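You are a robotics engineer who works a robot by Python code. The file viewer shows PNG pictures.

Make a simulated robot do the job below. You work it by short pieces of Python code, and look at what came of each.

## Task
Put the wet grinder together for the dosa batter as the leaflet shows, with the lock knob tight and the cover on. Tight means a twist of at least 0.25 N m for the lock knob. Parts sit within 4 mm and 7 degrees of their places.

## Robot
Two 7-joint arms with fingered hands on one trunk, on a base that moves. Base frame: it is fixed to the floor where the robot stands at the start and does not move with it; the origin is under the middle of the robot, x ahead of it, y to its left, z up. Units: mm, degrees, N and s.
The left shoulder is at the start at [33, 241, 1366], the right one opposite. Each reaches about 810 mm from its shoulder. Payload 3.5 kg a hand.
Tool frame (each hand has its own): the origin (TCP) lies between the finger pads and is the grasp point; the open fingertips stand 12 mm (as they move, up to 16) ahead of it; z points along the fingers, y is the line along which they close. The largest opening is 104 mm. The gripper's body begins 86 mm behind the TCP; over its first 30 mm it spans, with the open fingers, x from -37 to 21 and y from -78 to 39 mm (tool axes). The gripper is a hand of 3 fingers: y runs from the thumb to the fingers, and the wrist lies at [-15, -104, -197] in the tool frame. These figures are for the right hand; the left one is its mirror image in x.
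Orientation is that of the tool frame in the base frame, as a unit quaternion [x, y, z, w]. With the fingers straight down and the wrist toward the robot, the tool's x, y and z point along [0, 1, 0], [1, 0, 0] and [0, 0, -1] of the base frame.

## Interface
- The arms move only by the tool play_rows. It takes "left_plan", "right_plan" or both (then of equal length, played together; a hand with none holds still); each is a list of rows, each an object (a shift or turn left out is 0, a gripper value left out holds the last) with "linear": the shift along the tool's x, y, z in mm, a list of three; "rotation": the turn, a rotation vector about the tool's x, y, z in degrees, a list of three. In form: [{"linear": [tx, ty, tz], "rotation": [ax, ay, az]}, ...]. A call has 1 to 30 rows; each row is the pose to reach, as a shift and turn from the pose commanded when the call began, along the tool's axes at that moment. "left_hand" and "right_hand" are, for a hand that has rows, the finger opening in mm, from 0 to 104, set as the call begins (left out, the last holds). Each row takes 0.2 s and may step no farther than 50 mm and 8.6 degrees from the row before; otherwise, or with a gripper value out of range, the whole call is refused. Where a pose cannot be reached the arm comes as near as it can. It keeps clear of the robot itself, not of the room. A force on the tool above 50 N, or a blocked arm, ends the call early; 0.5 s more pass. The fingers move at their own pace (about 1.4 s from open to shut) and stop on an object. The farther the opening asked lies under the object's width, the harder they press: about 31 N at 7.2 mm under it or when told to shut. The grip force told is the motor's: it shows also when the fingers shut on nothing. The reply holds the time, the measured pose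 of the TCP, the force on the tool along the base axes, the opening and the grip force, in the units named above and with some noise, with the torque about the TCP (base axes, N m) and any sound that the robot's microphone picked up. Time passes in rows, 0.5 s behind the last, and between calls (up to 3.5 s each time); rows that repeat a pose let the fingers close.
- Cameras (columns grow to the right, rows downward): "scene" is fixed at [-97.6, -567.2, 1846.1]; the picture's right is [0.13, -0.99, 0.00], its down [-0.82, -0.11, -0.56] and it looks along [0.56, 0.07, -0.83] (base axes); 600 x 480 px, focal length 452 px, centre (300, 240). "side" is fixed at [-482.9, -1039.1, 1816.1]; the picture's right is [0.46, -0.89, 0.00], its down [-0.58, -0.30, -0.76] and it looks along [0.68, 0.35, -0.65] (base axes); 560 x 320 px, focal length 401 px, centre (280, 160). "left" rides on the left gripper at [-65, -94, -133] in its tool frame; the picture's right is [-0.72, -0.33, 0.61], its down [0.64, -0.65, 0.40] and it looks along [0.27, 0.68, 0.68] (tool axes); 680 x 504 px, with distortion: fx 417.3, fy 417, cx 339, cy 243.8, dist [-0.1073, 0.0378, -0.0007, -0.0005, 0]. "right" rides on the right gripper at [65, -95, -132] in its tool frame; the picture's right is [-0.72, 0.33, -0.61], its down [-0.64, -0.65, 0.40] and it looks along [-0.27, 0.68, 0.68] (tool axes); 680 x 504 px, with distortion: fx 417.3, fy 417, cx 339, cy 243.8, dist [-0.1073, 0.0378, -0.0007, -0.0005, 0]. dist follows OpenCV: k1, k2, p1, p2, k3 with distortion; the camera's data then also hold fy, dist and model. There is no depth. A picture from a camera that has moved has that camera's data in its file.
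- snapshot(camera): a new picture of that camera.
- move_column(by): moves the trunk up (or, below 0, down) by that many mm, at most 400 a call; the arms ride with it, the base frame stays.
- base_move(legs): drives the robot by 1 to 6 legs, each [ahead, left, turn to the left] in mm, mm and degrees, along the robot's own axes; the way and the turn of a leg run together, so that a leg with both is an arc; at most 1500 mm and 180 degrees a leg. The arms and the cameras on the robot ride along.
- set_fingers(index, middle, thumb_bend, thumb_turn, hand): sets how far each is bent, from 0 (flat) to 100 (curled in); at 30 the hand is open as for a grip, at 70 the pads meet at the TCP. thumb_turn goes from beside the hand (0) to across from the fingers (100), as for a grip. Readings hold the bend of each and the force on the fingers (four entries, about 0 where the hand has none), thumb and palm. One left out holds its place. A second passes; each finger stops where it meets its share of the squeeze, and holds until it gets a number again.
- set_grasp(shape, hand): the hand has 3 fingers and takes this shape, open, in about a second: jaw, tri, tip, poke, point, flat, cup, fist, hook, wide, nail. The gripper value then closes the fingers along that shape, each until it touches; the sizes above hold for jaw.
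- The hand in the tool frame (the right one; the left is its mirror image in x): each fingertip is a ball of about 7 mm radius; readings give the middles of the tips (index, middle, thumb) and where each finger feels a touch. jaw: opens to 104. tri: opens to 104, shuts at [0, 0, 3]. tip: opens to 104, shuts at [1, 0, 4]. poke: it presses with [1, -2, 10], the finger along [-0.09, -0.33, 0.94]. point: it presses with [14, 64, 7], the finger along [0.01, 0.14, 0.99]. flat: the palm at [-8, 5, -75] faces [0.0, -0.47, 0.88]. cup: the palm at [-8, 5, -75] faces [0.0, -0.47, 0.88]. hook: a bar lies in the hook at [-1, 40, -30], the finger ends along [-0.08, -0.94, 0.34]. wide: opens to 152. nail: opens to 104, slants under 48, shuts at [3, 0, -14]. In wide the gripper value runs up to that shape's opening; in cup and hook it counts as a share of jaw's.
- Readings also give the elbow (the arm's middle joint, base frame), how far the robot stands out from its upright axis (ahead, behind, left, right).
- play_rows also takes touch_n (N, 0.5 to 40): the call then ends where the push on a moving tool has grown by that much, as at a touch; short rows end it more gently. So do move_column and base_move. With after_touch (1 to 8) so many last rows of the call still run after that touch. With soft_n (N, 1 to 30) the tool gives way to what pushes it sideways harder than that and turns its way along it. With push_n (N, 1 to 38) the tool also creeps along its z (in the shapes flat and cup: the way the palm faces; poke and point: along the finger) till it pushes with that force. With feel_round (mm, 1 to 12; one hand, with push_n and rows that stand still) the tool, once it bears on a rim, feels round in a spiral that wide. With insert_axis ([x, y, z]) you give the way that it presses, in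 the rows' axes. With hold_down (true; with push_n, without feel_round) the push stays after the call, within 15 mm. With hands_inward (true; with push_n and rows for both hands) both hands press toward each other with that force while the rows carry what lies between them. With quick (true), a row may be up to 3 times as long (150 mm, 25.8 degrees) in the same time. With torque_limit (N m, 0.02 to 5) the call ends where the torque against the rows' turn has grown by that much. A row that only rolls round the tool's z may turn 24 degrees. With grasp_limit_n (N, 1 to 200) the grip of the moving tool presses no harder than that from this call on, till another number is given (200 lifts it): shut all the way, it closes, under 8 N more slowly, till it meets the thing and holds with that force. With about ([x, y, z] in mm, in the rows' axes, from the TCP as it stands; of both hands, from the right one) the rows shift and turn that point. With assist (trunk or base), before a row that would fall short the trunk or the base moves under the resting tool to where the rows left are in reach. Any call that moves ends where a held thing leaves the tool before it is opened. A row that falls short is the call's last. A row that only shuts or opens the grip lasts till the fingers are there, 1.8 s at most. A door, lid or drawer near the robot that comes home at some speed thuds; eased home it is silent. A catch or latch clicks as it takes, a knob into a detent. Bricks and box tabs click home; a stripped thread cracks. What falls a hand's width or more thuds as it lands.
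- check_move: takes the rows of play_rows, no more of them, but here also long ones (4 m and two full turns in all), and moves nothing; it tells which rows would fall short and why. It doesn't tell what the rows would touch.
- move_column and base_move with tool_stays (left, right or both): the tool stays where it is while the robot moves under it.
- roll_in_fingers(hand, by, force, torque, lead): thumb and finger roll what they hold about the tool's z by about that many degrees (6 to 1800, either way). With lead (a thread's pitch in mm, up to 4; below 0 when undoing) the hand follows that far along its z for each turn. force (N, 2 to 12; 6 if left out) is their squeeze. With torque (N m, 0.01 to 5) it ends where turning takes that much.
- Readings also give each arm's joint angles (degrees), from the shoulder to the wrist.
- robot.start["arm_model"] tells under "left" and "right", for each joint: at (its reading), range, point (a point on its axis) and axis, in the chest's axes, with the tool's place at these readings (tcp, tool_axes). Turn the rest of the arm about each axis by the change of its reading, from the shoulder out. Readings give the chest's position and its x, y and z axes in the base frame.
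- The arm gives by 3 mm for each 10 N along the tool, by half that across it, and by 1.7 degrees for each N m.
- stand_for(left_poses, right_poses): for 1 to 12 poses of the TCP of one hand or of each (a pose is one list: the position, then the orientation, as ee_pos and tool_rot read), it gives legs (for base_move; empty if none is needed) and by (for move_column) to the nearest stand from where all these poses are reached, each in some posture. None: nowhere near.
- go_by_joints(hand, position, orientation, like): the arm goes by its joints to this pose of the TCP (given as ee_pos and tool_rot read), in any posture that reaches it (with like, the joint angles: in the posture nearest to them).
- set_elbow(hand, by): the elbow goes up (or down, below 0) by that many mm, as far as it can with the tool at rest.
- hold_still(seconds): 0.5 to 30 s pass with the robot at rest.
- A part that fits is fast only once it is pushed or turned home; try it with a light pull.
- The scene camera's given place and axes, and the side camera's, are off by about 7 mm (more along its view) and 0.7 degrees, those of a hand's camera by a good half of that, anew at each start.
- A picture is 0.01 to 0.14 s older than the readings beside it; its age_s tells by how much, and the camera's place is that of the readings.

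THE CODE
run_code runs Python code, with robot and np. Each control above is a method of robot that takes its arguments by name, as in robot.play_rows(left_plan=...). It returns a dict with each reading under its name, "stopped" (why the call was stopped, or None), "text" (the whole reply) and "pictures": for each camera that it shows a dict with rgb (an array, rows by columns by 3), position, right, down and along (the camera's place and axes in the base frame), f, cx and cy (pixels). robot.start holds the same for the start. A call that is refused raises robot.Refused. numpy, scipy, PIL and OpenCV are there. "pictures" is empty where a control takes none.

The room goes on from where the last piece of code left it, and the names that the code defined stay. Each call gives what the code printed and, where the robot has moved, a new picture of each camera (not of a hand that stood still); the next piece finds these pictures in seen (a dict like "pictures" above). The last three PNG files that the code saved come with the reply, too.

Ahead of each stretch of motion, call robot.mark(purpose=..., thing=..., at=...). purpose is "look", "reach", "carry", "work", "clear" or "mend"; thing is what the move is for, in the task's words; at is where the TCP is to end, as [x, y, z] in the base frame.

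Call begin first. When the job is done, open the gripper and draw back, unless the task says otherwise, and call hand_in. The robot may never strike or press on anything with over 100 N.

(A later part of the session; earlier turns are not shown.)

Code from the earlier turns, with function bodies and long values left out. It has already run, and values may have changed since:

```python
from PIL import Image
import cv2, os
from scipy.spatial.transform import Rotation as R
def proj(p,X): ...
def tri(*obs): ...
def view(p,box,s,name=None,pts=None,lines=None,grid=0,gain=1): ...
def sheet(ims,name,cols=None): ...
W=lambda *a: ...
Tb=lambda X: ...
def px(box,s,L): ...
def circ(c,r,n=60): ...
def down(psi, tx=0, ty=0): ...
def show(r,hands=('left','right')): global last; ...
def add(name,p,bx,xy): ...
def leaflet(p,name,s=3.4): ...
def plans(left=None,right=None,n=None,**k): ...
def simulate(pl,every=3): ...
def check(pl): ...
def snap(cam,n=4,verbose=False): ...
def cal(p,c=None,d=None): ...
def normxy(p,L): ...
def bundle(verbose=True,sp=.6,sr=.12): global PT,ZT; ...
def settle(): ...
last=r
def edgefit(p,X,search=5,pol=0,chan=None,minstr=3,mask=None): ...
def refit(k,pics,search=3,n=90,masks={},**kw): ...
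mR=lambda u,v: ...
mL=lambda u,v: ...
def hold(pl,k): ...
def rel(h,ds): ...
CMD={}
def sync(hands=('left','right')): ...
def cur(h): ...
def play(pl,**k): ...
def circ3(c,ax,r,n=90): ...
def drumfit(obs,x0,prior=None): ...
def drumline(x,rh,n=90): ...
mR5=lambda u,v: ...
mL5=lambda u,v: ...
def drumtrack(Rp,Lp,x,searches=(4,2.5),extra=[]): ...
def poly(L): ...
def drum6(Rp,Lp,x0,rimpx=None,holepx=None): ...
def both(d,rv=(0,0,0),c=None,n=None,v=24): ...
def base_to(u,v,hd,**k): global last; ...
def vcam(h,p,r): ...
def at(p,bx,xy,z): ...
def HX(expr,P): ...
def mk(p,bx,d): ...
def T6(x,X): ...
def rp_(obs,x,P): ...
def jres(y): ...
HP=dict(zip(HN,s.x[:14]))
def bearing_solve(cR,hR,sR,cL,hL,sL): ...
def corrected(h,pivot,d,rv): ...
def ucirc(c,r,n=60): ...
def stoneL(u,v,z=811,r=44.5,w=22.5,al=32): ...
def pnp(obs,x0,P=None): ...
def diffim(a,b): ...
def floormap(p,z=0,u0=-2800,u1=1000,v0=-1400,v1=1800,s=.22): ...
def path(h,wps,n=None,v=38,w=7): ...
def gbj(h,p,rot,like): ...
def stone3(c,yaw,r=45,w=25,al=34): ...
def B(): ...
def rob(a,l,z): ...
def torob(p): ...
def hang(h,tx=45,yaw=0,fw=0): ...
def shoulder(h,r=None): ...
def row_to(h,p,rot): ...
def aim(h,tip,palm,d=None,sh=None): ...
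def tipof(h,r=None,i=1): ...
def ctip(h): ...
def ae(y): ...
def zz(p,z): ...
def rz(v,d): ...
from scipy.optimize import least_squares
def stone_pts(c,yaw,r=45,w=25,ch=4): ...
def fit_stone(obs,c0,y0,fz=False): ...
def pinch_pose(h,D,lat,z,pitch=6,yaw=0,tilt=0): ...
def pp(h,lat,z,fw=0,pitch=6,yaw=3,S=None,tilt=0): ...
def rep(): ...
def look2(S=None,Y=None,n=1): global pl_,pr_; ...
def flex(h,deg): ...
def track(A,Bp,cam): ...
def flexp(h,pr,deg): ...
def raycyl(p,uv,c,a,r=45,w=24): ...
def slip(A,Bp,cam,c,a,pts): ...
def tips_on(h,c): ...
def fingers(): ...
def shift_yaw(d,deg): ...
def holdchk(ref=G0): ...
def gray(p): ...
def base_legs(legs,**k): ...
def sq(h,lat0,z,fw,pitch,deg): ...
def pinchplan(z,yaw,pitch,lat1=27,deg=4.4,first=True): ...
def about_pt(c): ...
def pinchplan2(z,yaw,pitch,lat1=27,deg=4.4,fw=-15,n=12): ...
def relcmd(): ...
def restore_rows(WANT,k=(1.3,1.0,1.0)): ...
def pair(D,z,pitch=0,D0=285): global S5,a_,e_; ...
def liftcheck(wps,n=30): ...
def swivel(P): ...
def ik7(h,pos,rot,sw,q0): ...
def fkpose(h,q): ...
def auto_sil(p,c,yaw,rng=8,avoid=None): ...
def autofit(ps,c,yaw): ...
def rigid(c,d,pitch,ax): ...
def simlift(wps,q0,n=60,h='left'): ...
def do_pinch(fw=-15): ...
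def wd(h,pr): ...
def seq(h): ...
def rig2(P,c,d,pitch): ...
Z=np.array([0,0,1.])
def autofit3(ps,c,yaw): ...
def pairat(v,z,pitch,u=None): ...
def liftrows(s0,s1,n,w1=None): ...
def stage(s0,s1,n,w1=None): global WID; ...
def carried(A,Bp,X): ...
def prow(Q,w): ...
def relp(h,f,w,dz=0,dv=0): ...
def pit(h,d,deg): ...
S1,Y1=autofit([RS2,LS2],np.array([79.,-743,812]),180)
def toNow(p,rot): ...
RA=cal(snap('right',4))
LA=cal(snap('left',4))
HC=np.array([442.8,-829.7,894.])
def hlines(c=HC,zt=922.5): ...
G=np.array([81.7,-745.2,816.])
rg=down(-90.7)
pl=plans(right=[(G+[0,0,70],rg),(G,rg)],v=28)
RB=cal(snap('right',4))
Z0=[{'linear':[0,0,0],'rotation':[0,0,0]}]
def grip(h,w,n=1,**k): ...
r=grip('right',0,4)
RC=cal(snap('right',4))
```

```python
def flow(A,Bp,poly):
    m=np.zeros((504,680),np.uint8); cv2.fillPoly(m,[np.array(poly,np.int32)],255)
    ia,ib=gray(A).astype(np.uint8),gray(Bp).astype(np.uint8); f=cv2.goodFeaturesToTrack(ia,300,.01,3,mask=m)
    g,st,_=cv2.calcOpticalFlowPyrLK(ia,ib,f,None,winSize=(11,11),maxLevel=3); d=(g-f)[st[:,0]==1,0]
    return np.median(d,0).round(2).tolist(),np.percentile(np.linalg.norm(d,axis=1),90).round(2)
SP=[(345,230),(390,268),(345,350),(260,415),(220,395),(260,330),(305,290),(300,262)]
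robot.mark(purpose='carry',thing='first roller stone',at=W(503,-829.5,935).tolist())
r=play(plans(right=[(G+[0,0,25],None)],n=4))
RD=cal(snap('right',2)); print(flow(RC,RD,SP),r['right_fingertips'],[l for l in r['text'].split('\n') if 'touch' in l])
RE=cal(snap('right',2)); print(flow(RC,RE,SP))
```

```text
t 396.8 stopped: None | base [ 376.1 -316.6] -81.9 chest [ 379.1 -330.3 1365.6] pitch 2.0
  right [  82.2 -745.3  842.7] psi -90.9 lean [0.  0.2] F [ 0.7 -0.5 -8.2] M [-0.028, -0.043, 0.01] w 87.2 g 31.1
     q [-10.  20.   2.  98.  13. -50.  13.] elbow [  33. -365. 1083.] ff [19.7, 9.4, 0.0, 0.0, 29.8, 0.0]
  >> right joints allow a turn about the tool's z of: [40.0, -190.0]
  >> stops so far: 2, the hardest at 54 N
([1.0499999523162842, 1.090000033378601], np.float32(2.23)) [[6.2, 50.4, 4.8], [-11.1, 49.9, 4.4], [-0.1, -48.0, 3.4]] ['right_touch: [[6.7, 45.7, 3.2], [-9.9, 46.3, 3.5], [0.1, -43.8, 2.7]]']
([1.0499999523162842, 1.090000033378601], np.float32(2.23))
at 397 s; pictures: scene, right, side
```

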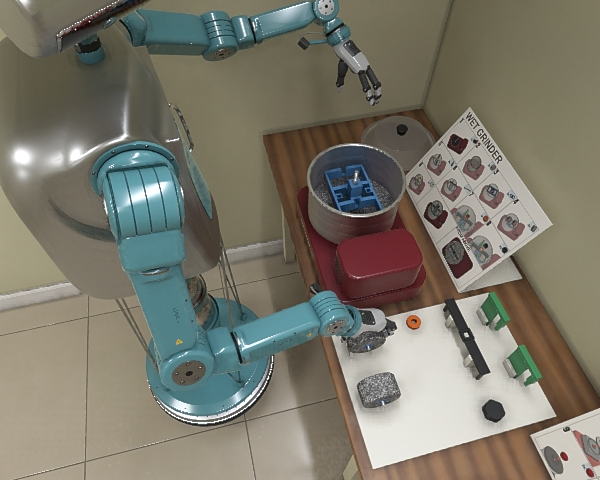

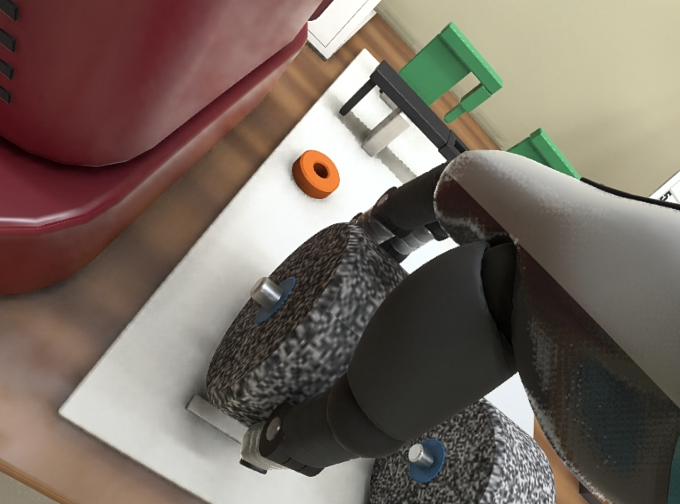

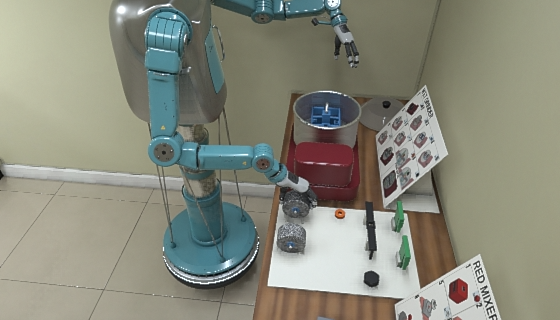

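```python
rb=down(-90)
pl=plans(right=[((86,-775,925),None),((130,-810,1012),rb),((250,-829,1056),None),((390,-829.5,1069),None),((504,-829.5,1066),None)],v=30); t=robot.check_move(**pl)['text']; print(len(pl['right_plan']),t.split('\n')[0])
if t.startswith('every'):
    r=play(pl); RE=cal(snap('right',4)); LE=cal(snap('left',4)); print(flow(RC,RE,SP))
```

```text
21 every row is in reach
t 401.6 stopped: None | base [ 376.1 -316.6] -81.9 chest [ 378.3 -329.4 1366.3] pitch 2.0
  right [ 503.2 -829.8 1065.6] psi -89.9 lean [-0.  -0.2] F [-0.1 -0.9 -8.2] M [-0.028, 0.011, 0.01] w 87.2 g 31.0
     q [ 56.  -6. -60.  74.   9. -93.  66.] elbow [ 236. -622. 1200.] ff [19.2, 9.4, 0.1, 0.1, 29.3, 0.1]
  >> right joints allow a turn about the tool's z of: [40.0, -110.0]
  >> stops so far: 2, the hardest at 54 N
([2.1600000858306885, 2.009999990463257], np.float32(4.27))
at 402 s; pictures: scene, right, side
```

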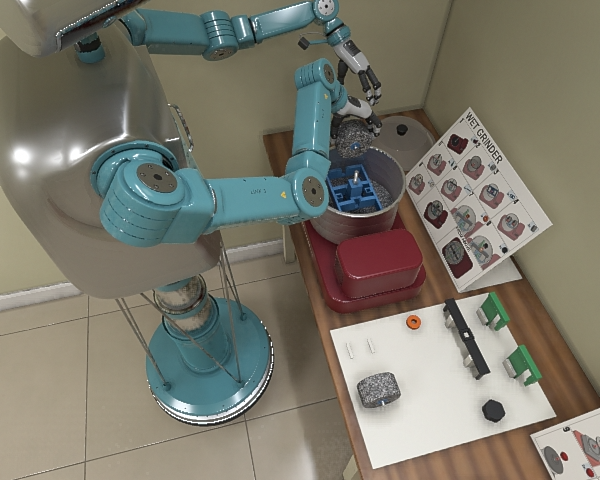

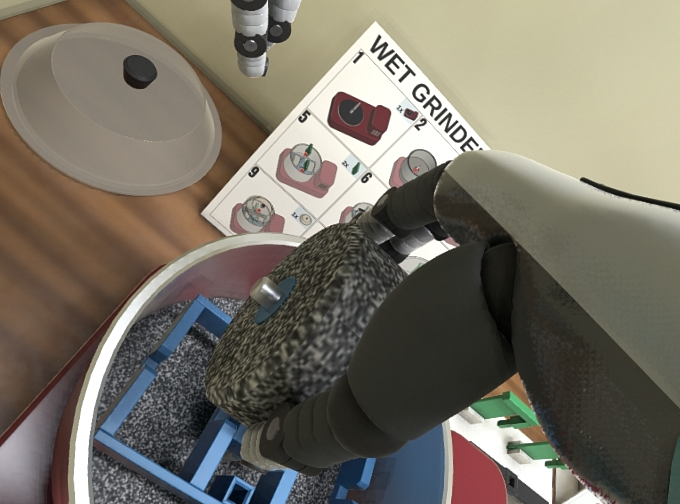

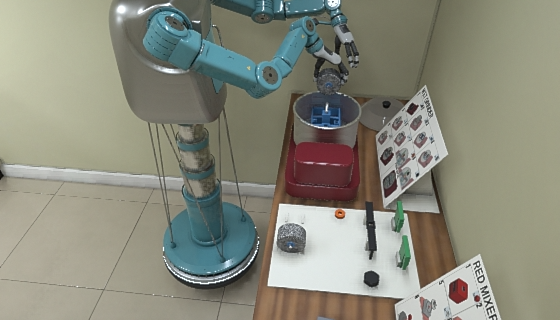

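```python
sc=carried(RC,RE,np.array([80.5,-745.2,812])); print(sc)
L=stone3(sc,180,al=35)+hlines()
sheet([view(RE,(80,200,420,504),2.3,lines=L,grid=20,gain=1.2),view(LE,(400,0,680,260),2.7,lines=L,grid=20,gain=1.4)],'a.png')
```

```text
[ 501.6 -831.6 1060.2]
at 402 s; pictures: a.png
```

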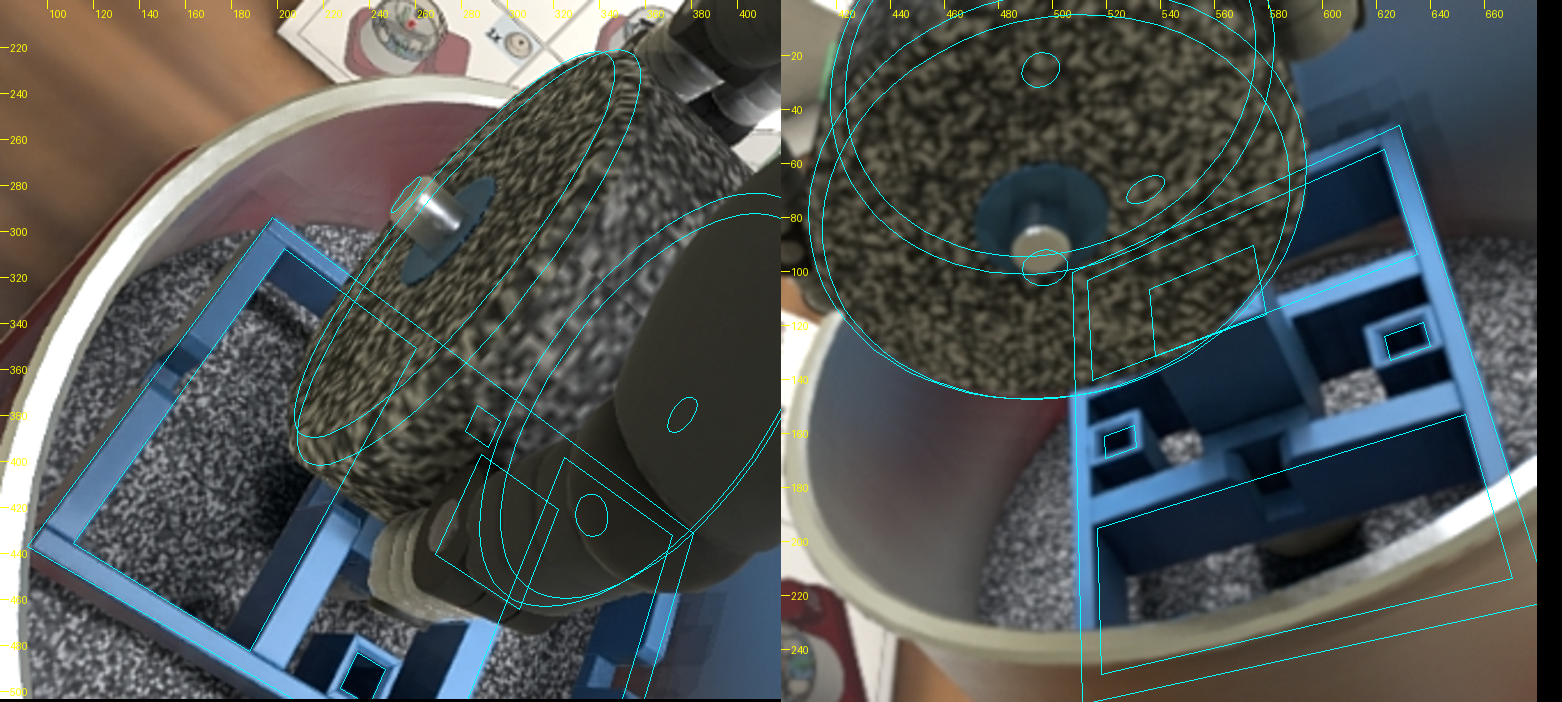

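```python
def slip6(A,Bp,poly,c,a):
    m=np.zeros((504,680),np.uint8); cv2.fillPoly(m,[np.array(poly,np.int32)],255)
    ia,ib=gray(A).astype(np.uint8),gray(Bp).astype(np.uint8); f=cv2.goodFeaturesToTrack(ia,400,.01,3,mask=m)
    g,st,_=cv2.calcOpticalFlowPyrLK(ia,ib,f,None,winSize=(9,9),maxLevel=2,criteria=(3,40,.001))
    X=[];U=[]
    for k in range(len(f)):
        x=raycyl(A,f[k,0],c,a)
        if st[k,0] and x is not None: X.append(x);U.append(g[k,0])
    X=np.array(X);U=np.array(U); c2=carried(A,Bp,c)
    s=least_squares(lambda x:(proj(Bp,W(c2+x[:3]+R.from_rotvec(x[3:],degrees=True).apply(X-c)))-U).ravel(),np.zeros(6),loss='soft_l1',f_scale=.2)
    ax=R.from_rotvec(s.x[3:],degrees=True).apply(a)
    print(len(X),np.median(abs(s.fun)).round(2),'centre',(c2+s.x[:3]).round(1),'axis yaw,rise',np.degrees([np.arctan2(ax[1],ax[0]),np.arcsin(ax[2])]).round(2).tolist()); return c2+s.x[:3],ax
aS=ae(-0.7)[0]
c_,ax_=slip6(RC,RE,SP,np.array([80.5,-745.2,812]),aS)
def disc(c,a,r,n=40):
    e1=np.cross(a,[0,0,1.]); e1/=np.linalg.norm(e1); e2=np.cross(e1,a); t=np.linspace(0,2*np.pi,n); return W(c+r*(np.cos(t)[:,None]*e1+np.sin(t)[:,None]*e2))
def stoneLines(c,a,al=33.5): return [disc(c+s*21*a,a,45) for s in(1,-1)]+[disc(c+25*a,a,12),disc(c+al*a,a,4.8),disc(c+25*a,a,41)]
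L=stoneLines(c_,ax_)
sheet([view(RE,(195,210,375,430),3.4,lines=L,grid=20,gain=1.2),view(LE,(400,0,610,160),4,lines=L,grid=20,gain=1.6)],'a.png')
```

```text
187 0.05 centre [ 501.7 -831.8 1059.2] axis yaw,rise [0.15, 2.06]
at 402 s; pictures: a.png
```

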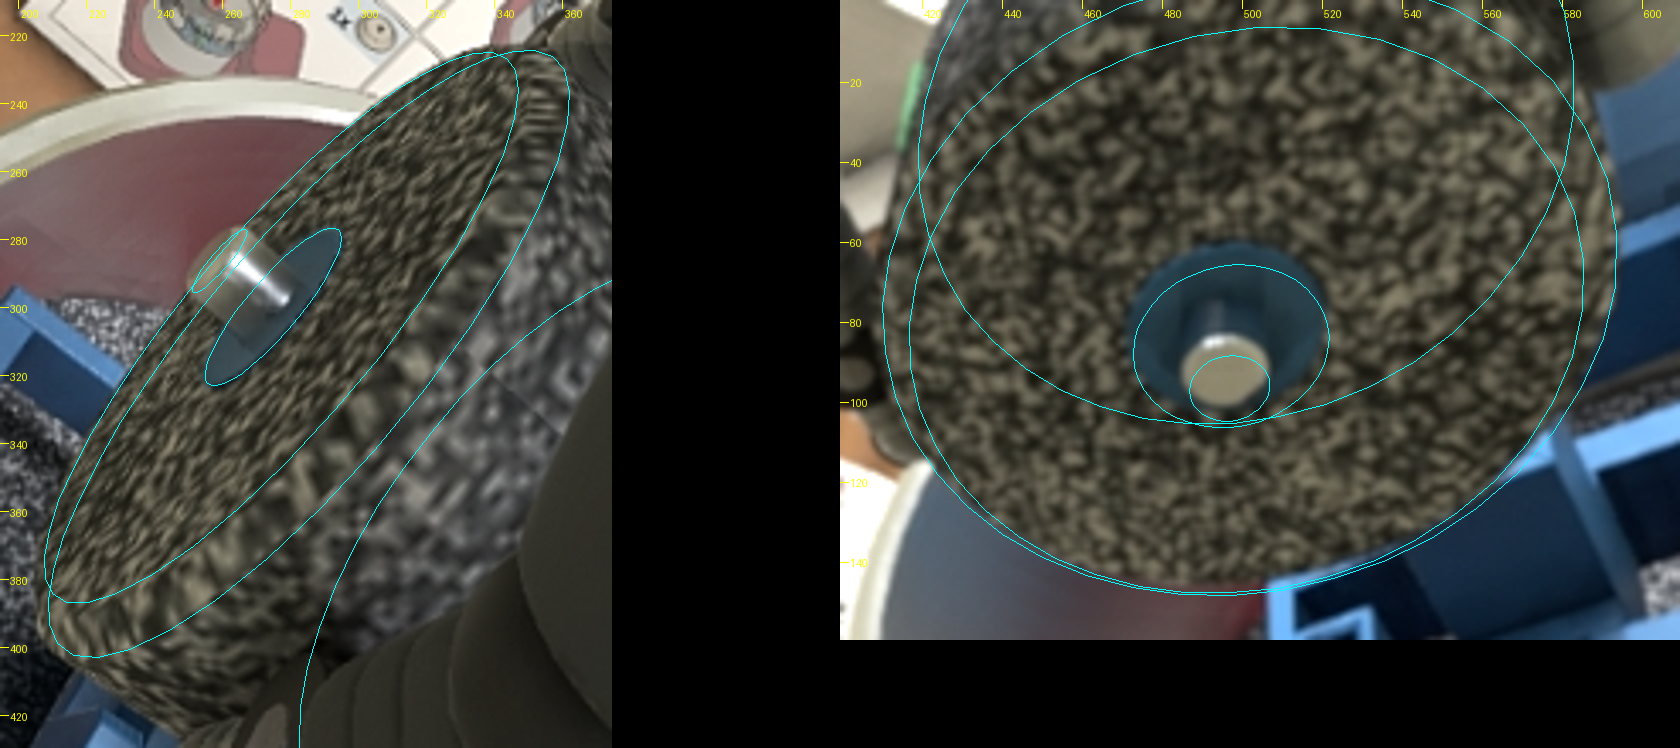

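```python
X,e=tri((RE,274.7,299.7),(LE,495.7,79.5)); print(Tb(X),e, c_+25*ax_)
X2,e=tri((RE,256.3,286.2),(LE,495.5,92)); print(Tb(X2),e)
# silhouettes
for p in (RE,LE): print(p['cam'],Tb(p['position']))
print(Tb(CMD['right'][0]))
```

```text
[ 527.6 -829.5 1064.5] [ 1.3 -1.3  1.5  0.2] [ 526.7 -831.7 1060.1]
[ 536.6 -829.8 1063.6] [ 1.8 -1.7  2.   0.2]
right [ 567.2 -738.2 1200.8]
left [ 718.1 -773.1 1185.4]
[ 504.  -829.5 1066. ]
at 402 s; pictures: none, as the robot has not moved
```

```python
sc=np.array([502.4,-830.5,1062.5]); BF=np.array([502.9,-829.7])
p1,r1=corrected('right',sc,(BF[0]-sc[0],BF[1]-sc[1],974-sc[2]),(0,2.2,-.15))
pl=plans(right=[(p1+[0,0,50],r1),(p1,r1)],v=22); r=play(pl)
RF=cal(snap('right',4)); LF=cal(snap('left',4))
c_,ax_=slip6(RC,RF,SP,np.array([80.5,-745.2,812]),aS)
L=stoneLines(np.array([*BF,974]),np.array([1.,0,0]))+hlines()
sheet([view(RF,(100,180,400,504),2.4,lines=L,grid=20,gain=1.3),view(LF,(460,40,680,260),3.5,lines=L,grid=20,gain=1.6)],'a.png')
```

```text
t 403.2 stopped: None | base [ 376.1 -316.6] -81.9 chest [ 378.3 -329.4 1366.1] pitch 2.0
  right [ 503.2 -828.1  978. ] psi -89.9 lean [-2.1  0. ] F [ 0.4  0.1 -7.6] M [0.011, -0.026, -0.02] w 87.2 g 31.5
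     q [ 61.  -5. -83.  62.  21. -78.  80.] elbow [ 234. -627. 1217.] ff [19.3, 9.6, 0.1, 0.0, 29.3, 0.1]
  >> right joints allow a turn about the tool's z of: [30.0, -100.0]
  >> stops so far: 2, the hardest at 54 N
187 0.05 centre [ 501.1 -831.6  970. ] axis yaw,rise [0.12, 0.27]
at 403 s; pictures: scene, right, side, a.png
```

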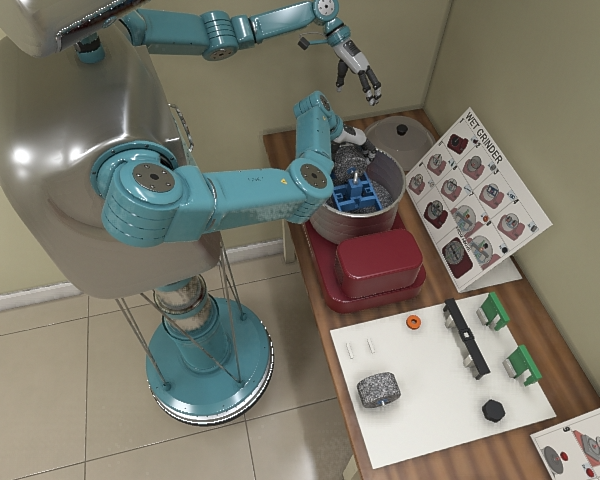

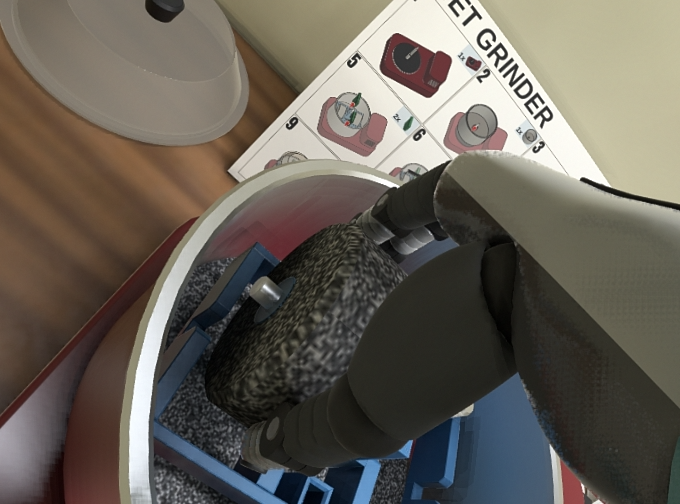

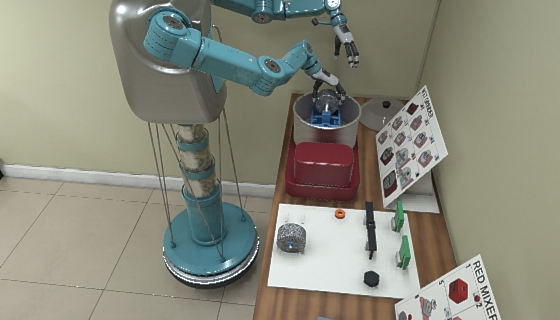

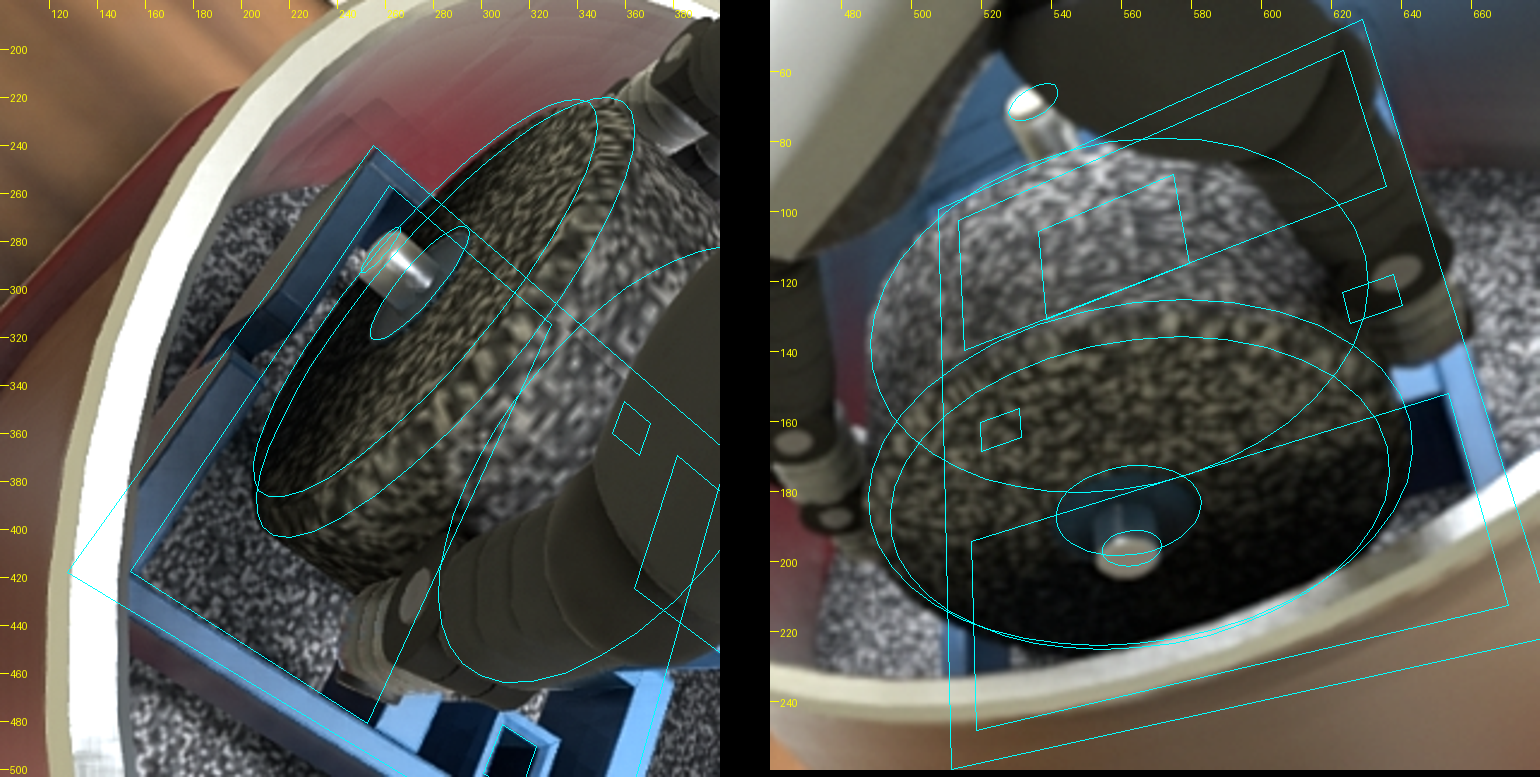

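```python
p0=Tb(CMD['right'][0]); print(p0)
pl={'right_plan':[row_to('right',np.array([p0[0],p0[1],z]),CMD['right'][1]) for z in (972,967,962,957,952,947,943,940,937.5,935.5,934,932.5)]}
r=play(pl,touch_n=5)
RG=cal(snap('right',4)); LG=cal(snap('left',4)); print(flow(RC,RG,SP),r['right_fingertips'],[l for l in r['text'].split('\n') if 'touch' in l])
zc=Tb(r['right_ee_pos'])[2]-5
L=stoneLines(np.array([*BF,zc]),np.array([1.,0,0]))+hlines()
sheet([view(RG,(160,180,400,504),2.4,grid=20,gain=1.8),view(LG,(460,40,680,260),3.5,grid=20,gain=1.6)],'a.png')
```

```text
[ 504.6 -828.7  977.4]
t 405.9 stopped: None | base [ 376.1 -316.6] -81.9 chest [ 378.1 -329.1 1366.2] pitch 2.0
  right [ 505.  -828.5  934.2] psi -89.9 lean [-2.1 -0.1] F [-0.3  0.4 -6.6] M [-0.112, 0.044, -0.01] w 87.2 g 31.0
     q [ 60.  -8. -87.  53.  21. -70.  83.] elbow [ 247. -620. 1209.] ff [19.3, 11.6, 0.0, 0.0, 29.4, 0.0]
  >> right joints allow a turn about the tool's z of: [20.0, -60.0]
  >> stops so far: 2, the hardest at 54 N
([2.380000114440918, 1.9900000095367432], np.float32(18.08)) [[6.2, 50.4, 4.8], [-11.1, 49.9, 4.4], [-0.1, -48.0, 3.4]] ['right_touch: [[6.3, 46.7, 2.5], [-9.7, 47.3, 5.6], [-0.6, -43.6, 4.1]]']
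at 406 s; pictures: scene, right, side, a.png
```

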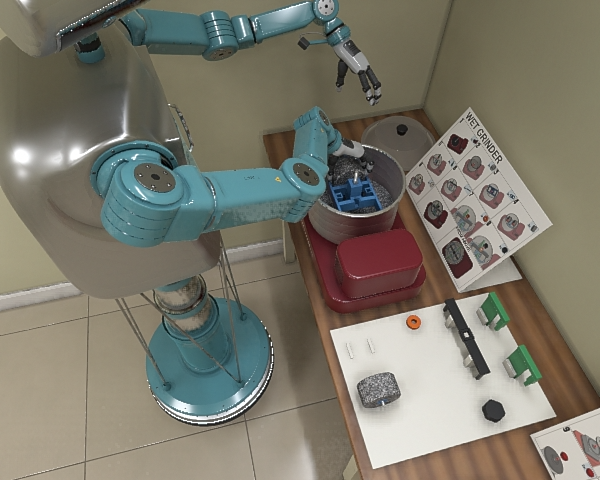

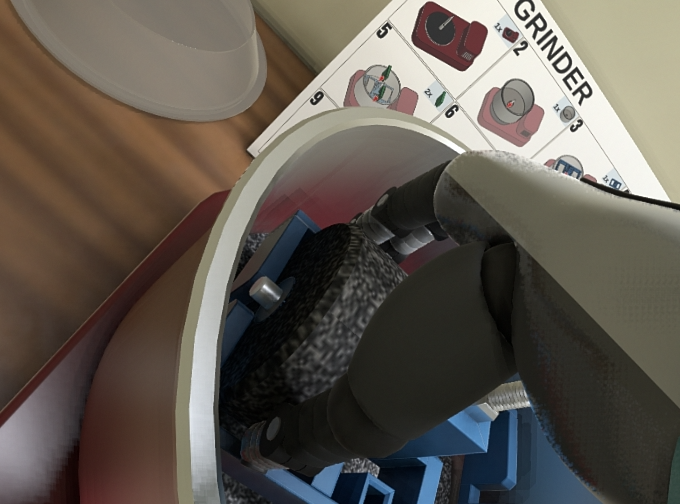

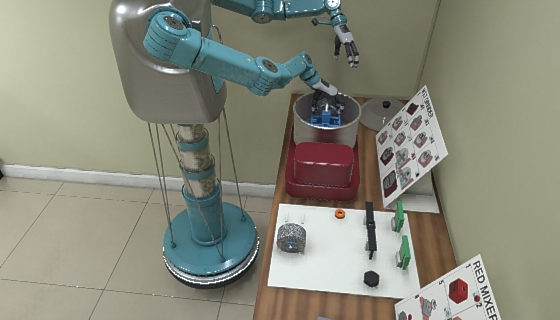

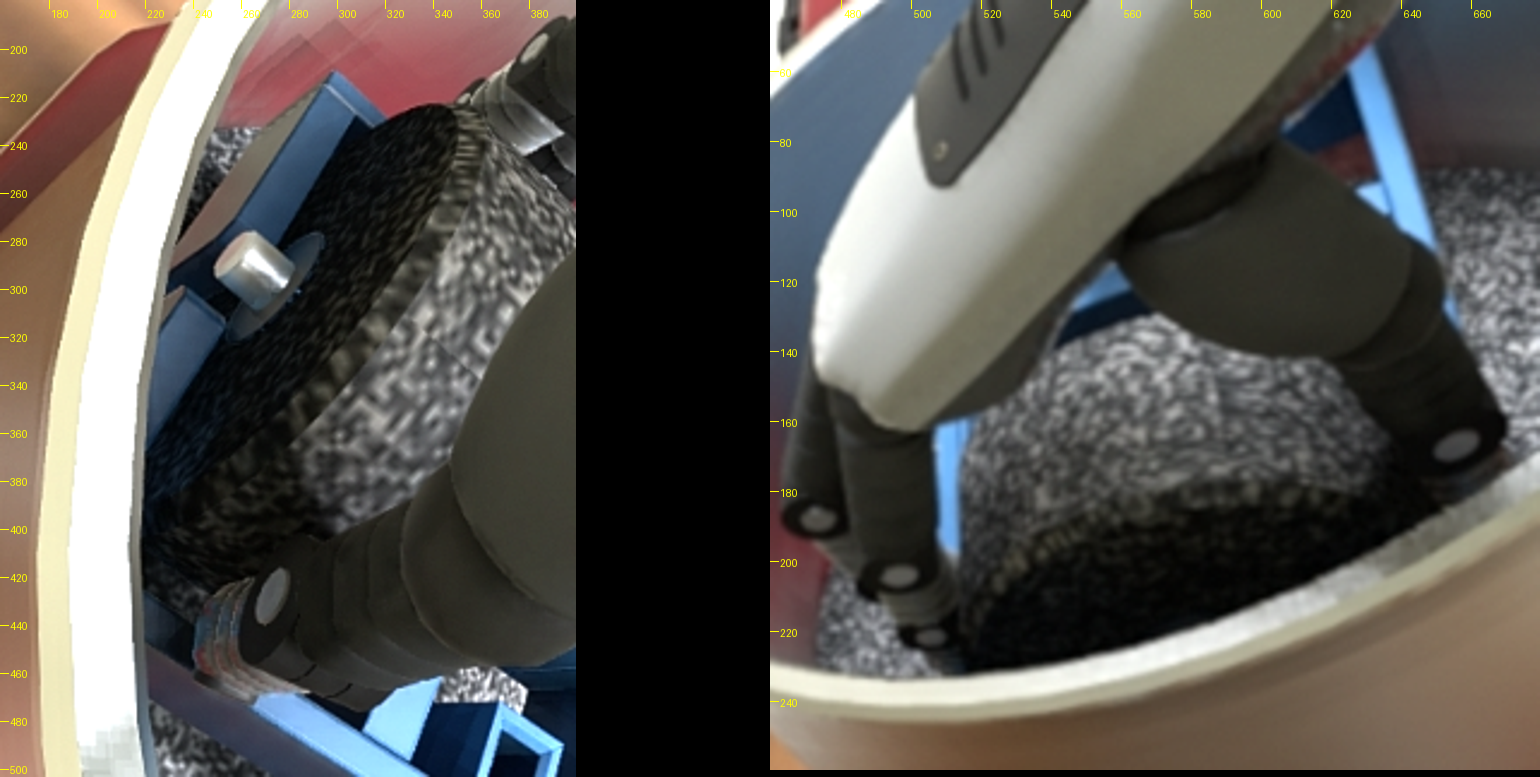

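```python
robot.mark(purpose='clear',thing='first roller stone',at=W(504,-829,1030).tolist())
p0=Tb(CMD['right'][0])
pl={'right_plan':[row_to('right',p0+[0,0,dz],CMD['right'][1]) for dz in (0,0,0.5,6,22,45,70,88,95)]}
r=play(pl,right_hand=104)
RG=cal(snap('right',4)); LG=cal(snap('left',4))
L=stoneLines(np.array([*BF,909]),np.array([1.,0,0]))+hlines()[:1]
sheet([view(RG,(100,260,340,504),3,lines=L,grid=20,gain=1.6),view(LG,(460,40,680,260),3.5,lines=L,grid=20,gain=1.6)],'a.png')
```

```text
t 412.9 stopped: None | base [ 376.1 -316.5] -81.9 chest [ 379.8 -329.  1367.3] pitch 2.0
  right [ 504.1 -827.6 1028. ] psi -89.9 lean [-2.1 -0.1] F [ 0.9 -0.  -0.8] M [0.028, -0.011, 0.0] w 97.2 g 0.2
     q [ 68.  -3. -84.  69.  28. -84.  82.] elbow [ 228. -649. 1250.] ff [0.1, 0.0, 0.0, 0.0, 0.0, 0.1]
  >> right joints allow a turn about the tool's z of: [40.0, -100.0]
  >> stops so far: 2, the hardest at 54 N
at 417 s; pictures: scene, right, side, a.png
```

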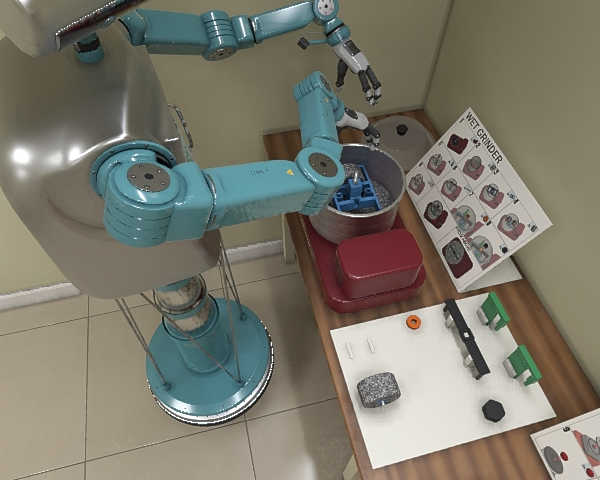

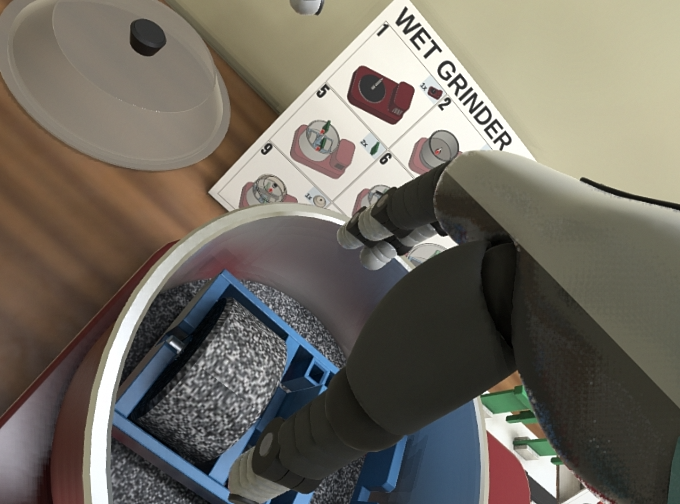

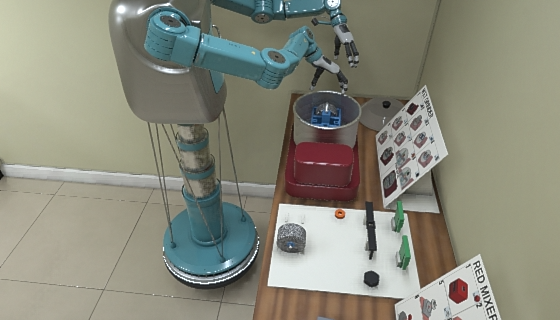

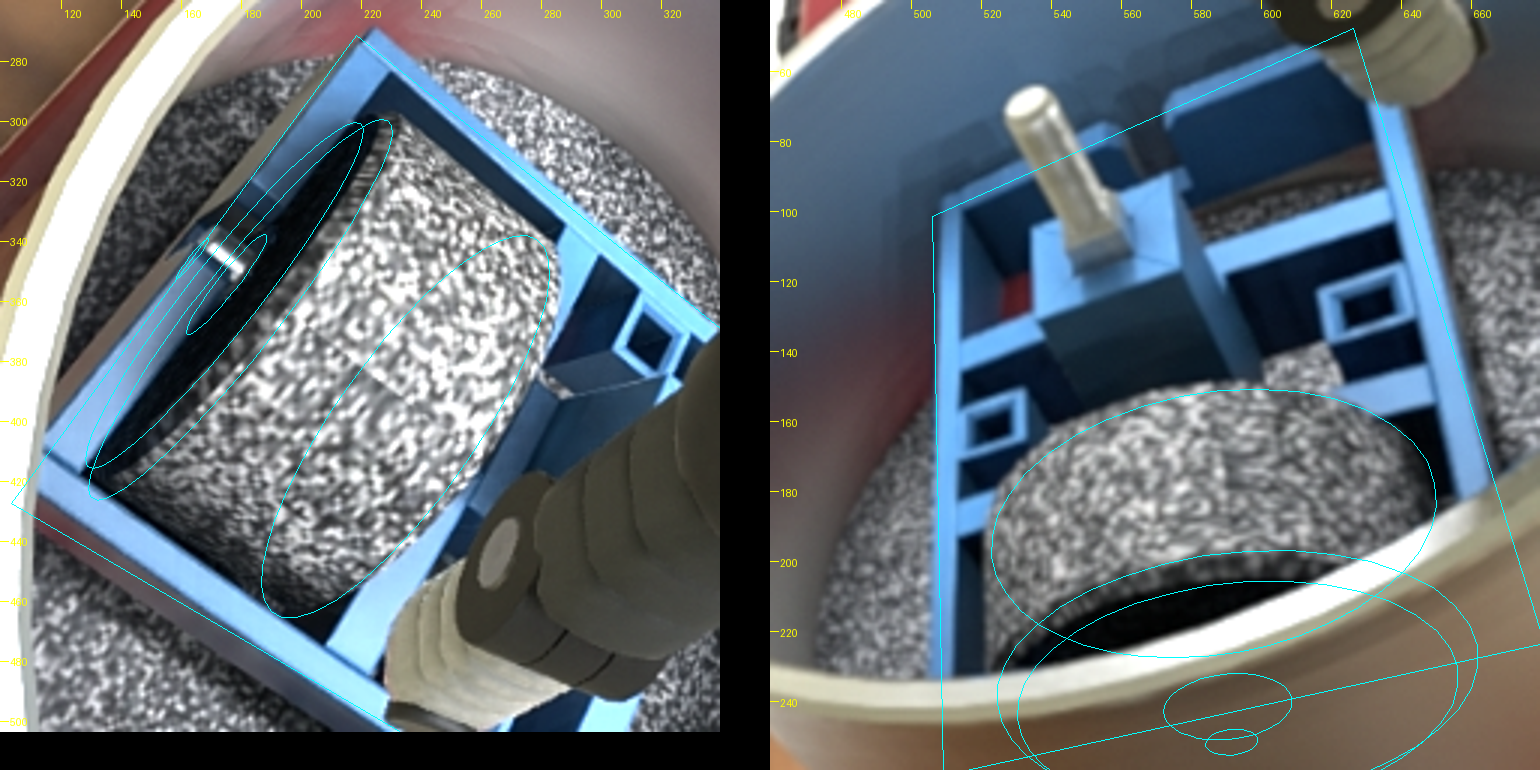

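```python
def hfit(obs,x0=(442.8,-829.7,922.5,0),tilt=False):
    def res(x):
        Rz=R.from_rotvec([x[4] if tilt else 0,x[5] if tilt else 0,x[3]],degrees=True)
        return np.concatenate([proj(p,W(Rz.apply(np.array(P,float))+x[:3]))[0]-uv for p,P,uv in obs])
    s=least_squares(res,list(x0)+([0,0] if tilt else []),loss='soft_l1',f_scale=.7); print(s.x.round(2).tolist(),s.fun.round(1)); return s.x
oR=[(RG,P,px((100,260),3,[xy])[0]) for P,xy in [((95.7,-55.3,0),(375,29)),((87,-49.7,0),(393,72)),((33.2,-49.7,0),(568,226)),((33.2,49.7,0),(325,645)),((0,-41.3,0),(648,337))]]
oL=[(LG,P,px((460,40),3.5,[(xy[0]-770,xy[1])])[0]) for P,xy in [((-95.7,-55.3,0),(945,195)),((-33.2,-49.7,0),(960,342)),((-33.2,49.7,0),(1388,188)),((0,-41.3,0),(989,425)),((0,41.3,0),(1364,303)),((33.2,49.7,0),(1433,400))]]
hfit(oR); hfit(oL); HX=hfit(oR+oL); hfit(oR+oL,tilt=True)
def hlines(x=None):
    x=HX if x is None else x; Rz=R.from_euler('z',x[3],degrees=True)
    Rq=lambda u0,u1,v0,v1,z=0: W(Rz.apply(np.array([[u0,v0,z],[u1,v0,z],[u1,v1,z],[u0,v1,z],[u0,v0,z]]))+x[:3])
    return [Rq(-95.7,95.7,-55.3,55.3),Rq(33.2,87,-49.7,49.7),Rq(-87,-33.2,-49.7,49.7),Rq(-14.8,14.8,-14.8,14.8,40.3),Rq(-5,5,36.3,46.3),Rq(-5,5,-46.3,-36.3),circ((443.4,-829.5,1005),5,16)]
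aH=ae(HX[3])[0]; L=stoneLines(HX[:3]+60.1*aH-[0,0,12.5],aH)[:4]+hlines()
sheet([view(RG,(100,260,340,504),3,lines=L,grid=20,gain=1.6),view(LG,(460,40,680,260),3.5,lines=L,grid=20,gain=1.6)],'a.png')
```

```text
[443.04, -830.04, 922.71, -2.41] [ 0.  -0.2 -0.7 -0.  -0.5  0.1  0.2 -0.4  1.6  1.8]
[444.08, -828.74, 926.47, -2.63] [-0.3  0.4 -0.1 -0.4 -0.3 -0.2  0.3 -0.6  0.2  0.   0.1  0.9]
[443.74, -828.76, 925.72, -2.42] [ 0.3 -1.1 -0.4 -0.8  0.4 -0.1  0.3  1.3  2.8  2.  -0.3  0.9  0.1  0.1
 -0.3  0.2  0.7 -0.2  0.3  0.3  0.3  1. ]
[443.82, -828.88, 925.75, -2.79, 0.7, 0.67] [-0.  -0.6 -0.7 -0.5  0.1  0.1  0.2  0.3  2.7  2.2 -0.1  0.2  0.3 -0.
 -0.5 -0.5  0.8  0.  -0.   0.2 -0.2  1.3]
at 417 s; pictures: a.png
```

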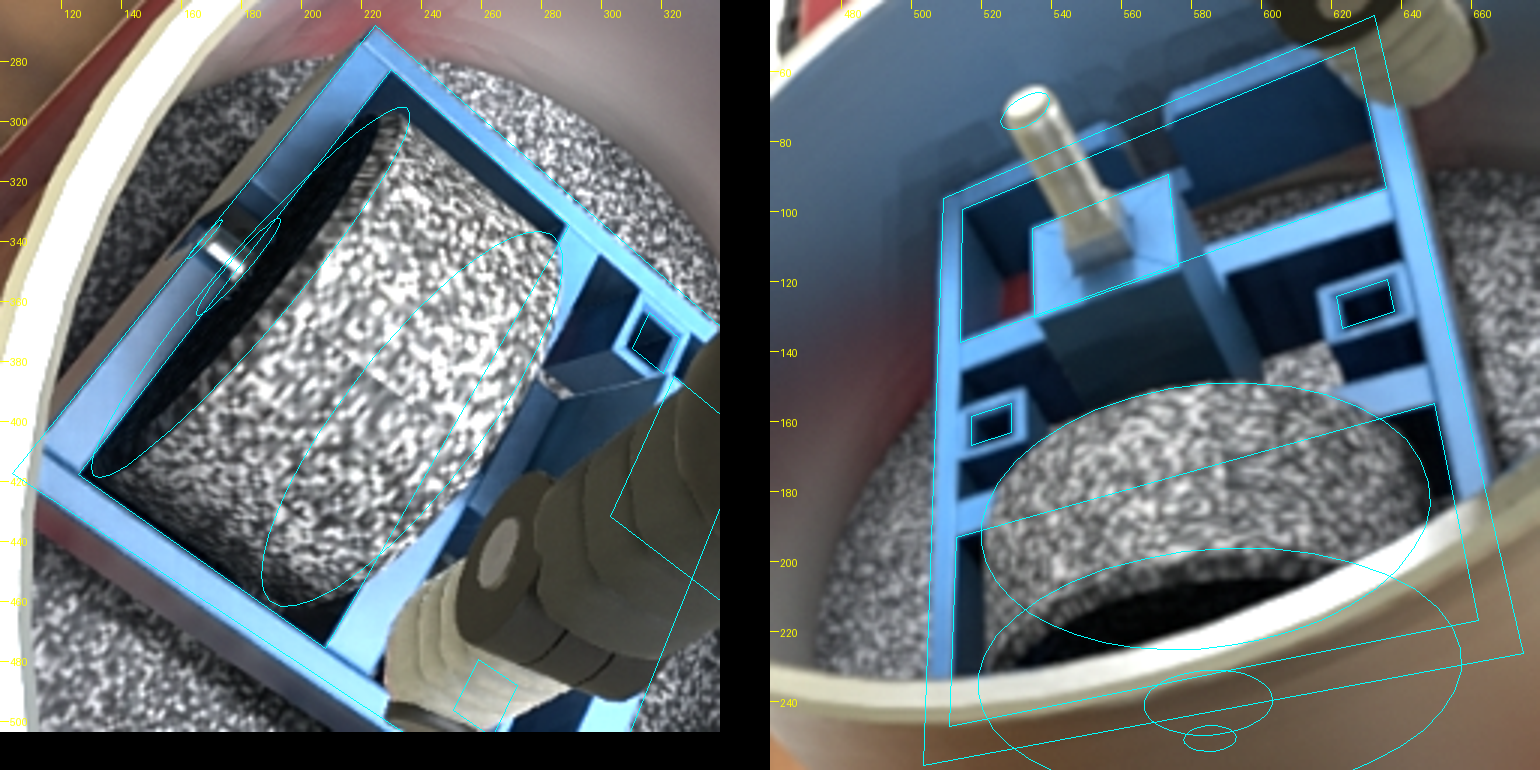

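```python
bx=(495,50,660,200)
a=view(LA,bx,5,grid=20,gain=1.5); b=view(LG,bx,5,grid=20,gain=1.5)
m=np.dstack([np.array(a.convert('L')),np.array(b.convert('L')),np.array(b.convert('L'))])
sheet([Image.fromarray(m),b],'a.png')
```

```text
at 417 s; pictures: a.png
```

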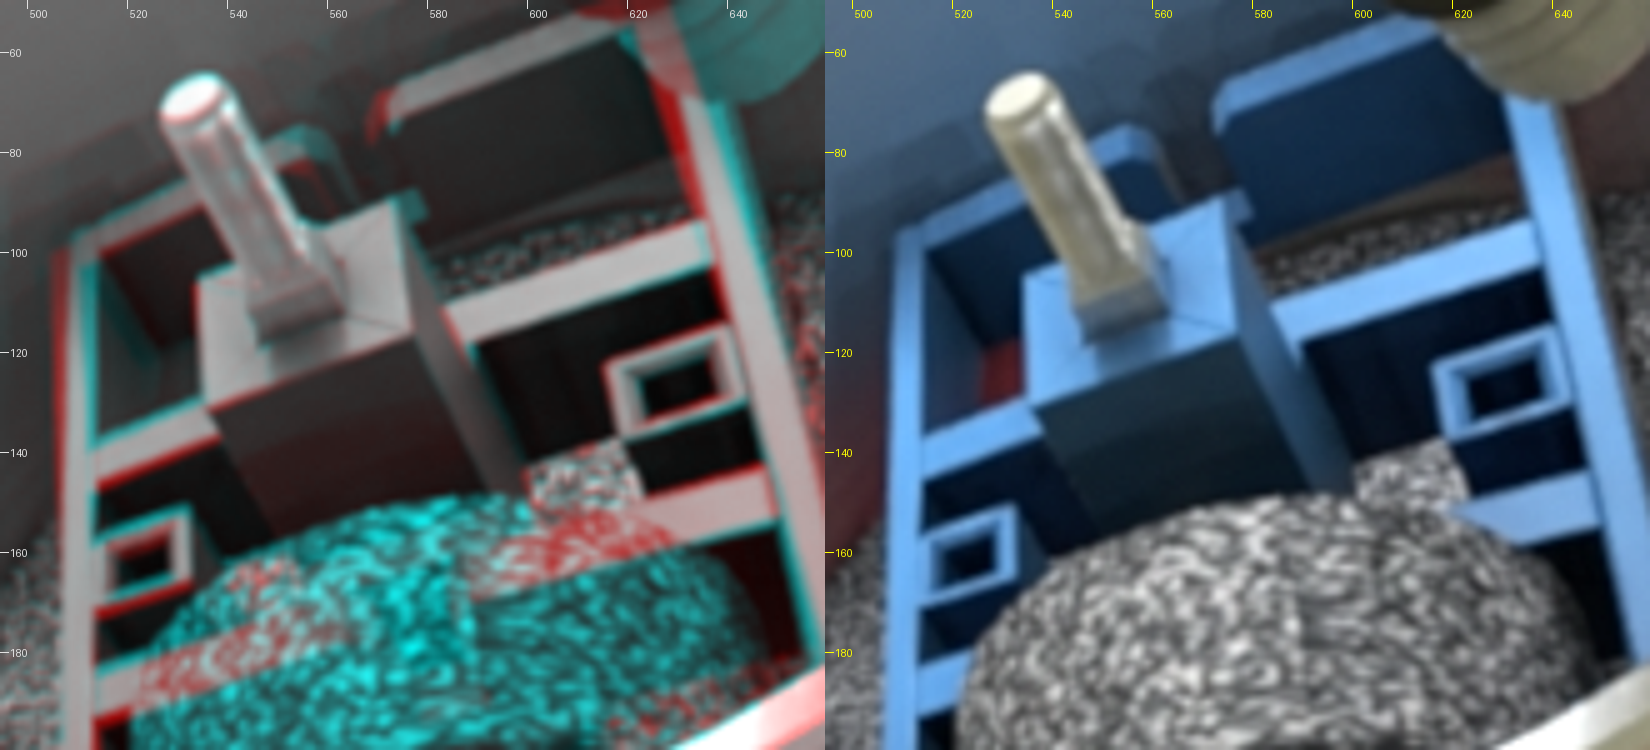

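```python
G=np.array([-41.6,-741.3,816.]); rg=down(-90)
robot.mark(purpose='reach',thing='second roller stone',at=W(G).tolist())
pl=plans(right=[((300,-810,1035),rg),((60,-760,1010),None),(G+[0,0,110],None)],v=44); t=robot.check_move(**pl)['text']; print(len(pl['right_plan']),t.split('\n')[0])
if t.startswith('every'):
    r=play(pl); RA2=cal(snap('right',4)); S2n,Y2n=autofit([RA2],np.array([-42.8,-741.3,813]),180)
    view(RA2,(110,260,360,504),3,'a.png',lines=stone3(S2n,Y2n))
```

```text
15 every row is in reach
t 422.1 stopped: None | base [ 376.1 -316.5] -81.9 chest [ 379.1 -328.7 1365.1] pitch 2.0
  right [ -42.4 -741.7  926.8] psi -89.9 lean [ 0.2 -0.2] F [0.4 0.  0.3] M [-0.002, -0.032, 0.02] w 97.2 g 0.0
     q [ 42.  85. -87. 103.  15. -24.  82.] elbow [-145. -461. 1322.] ff [0.0, 0.0, 0.0, 0.1, 0.1, 0.0]
  >> right joints allow a turn about the tool's z of: [150.0, -10.0]
  >> stops so far: 2, the hardest at 54 N
stone [-42.9, -738.8, 813.0] 179.6 n [48] med res 0.3
at 424 s; pictures: scene, right, side, a.png
```

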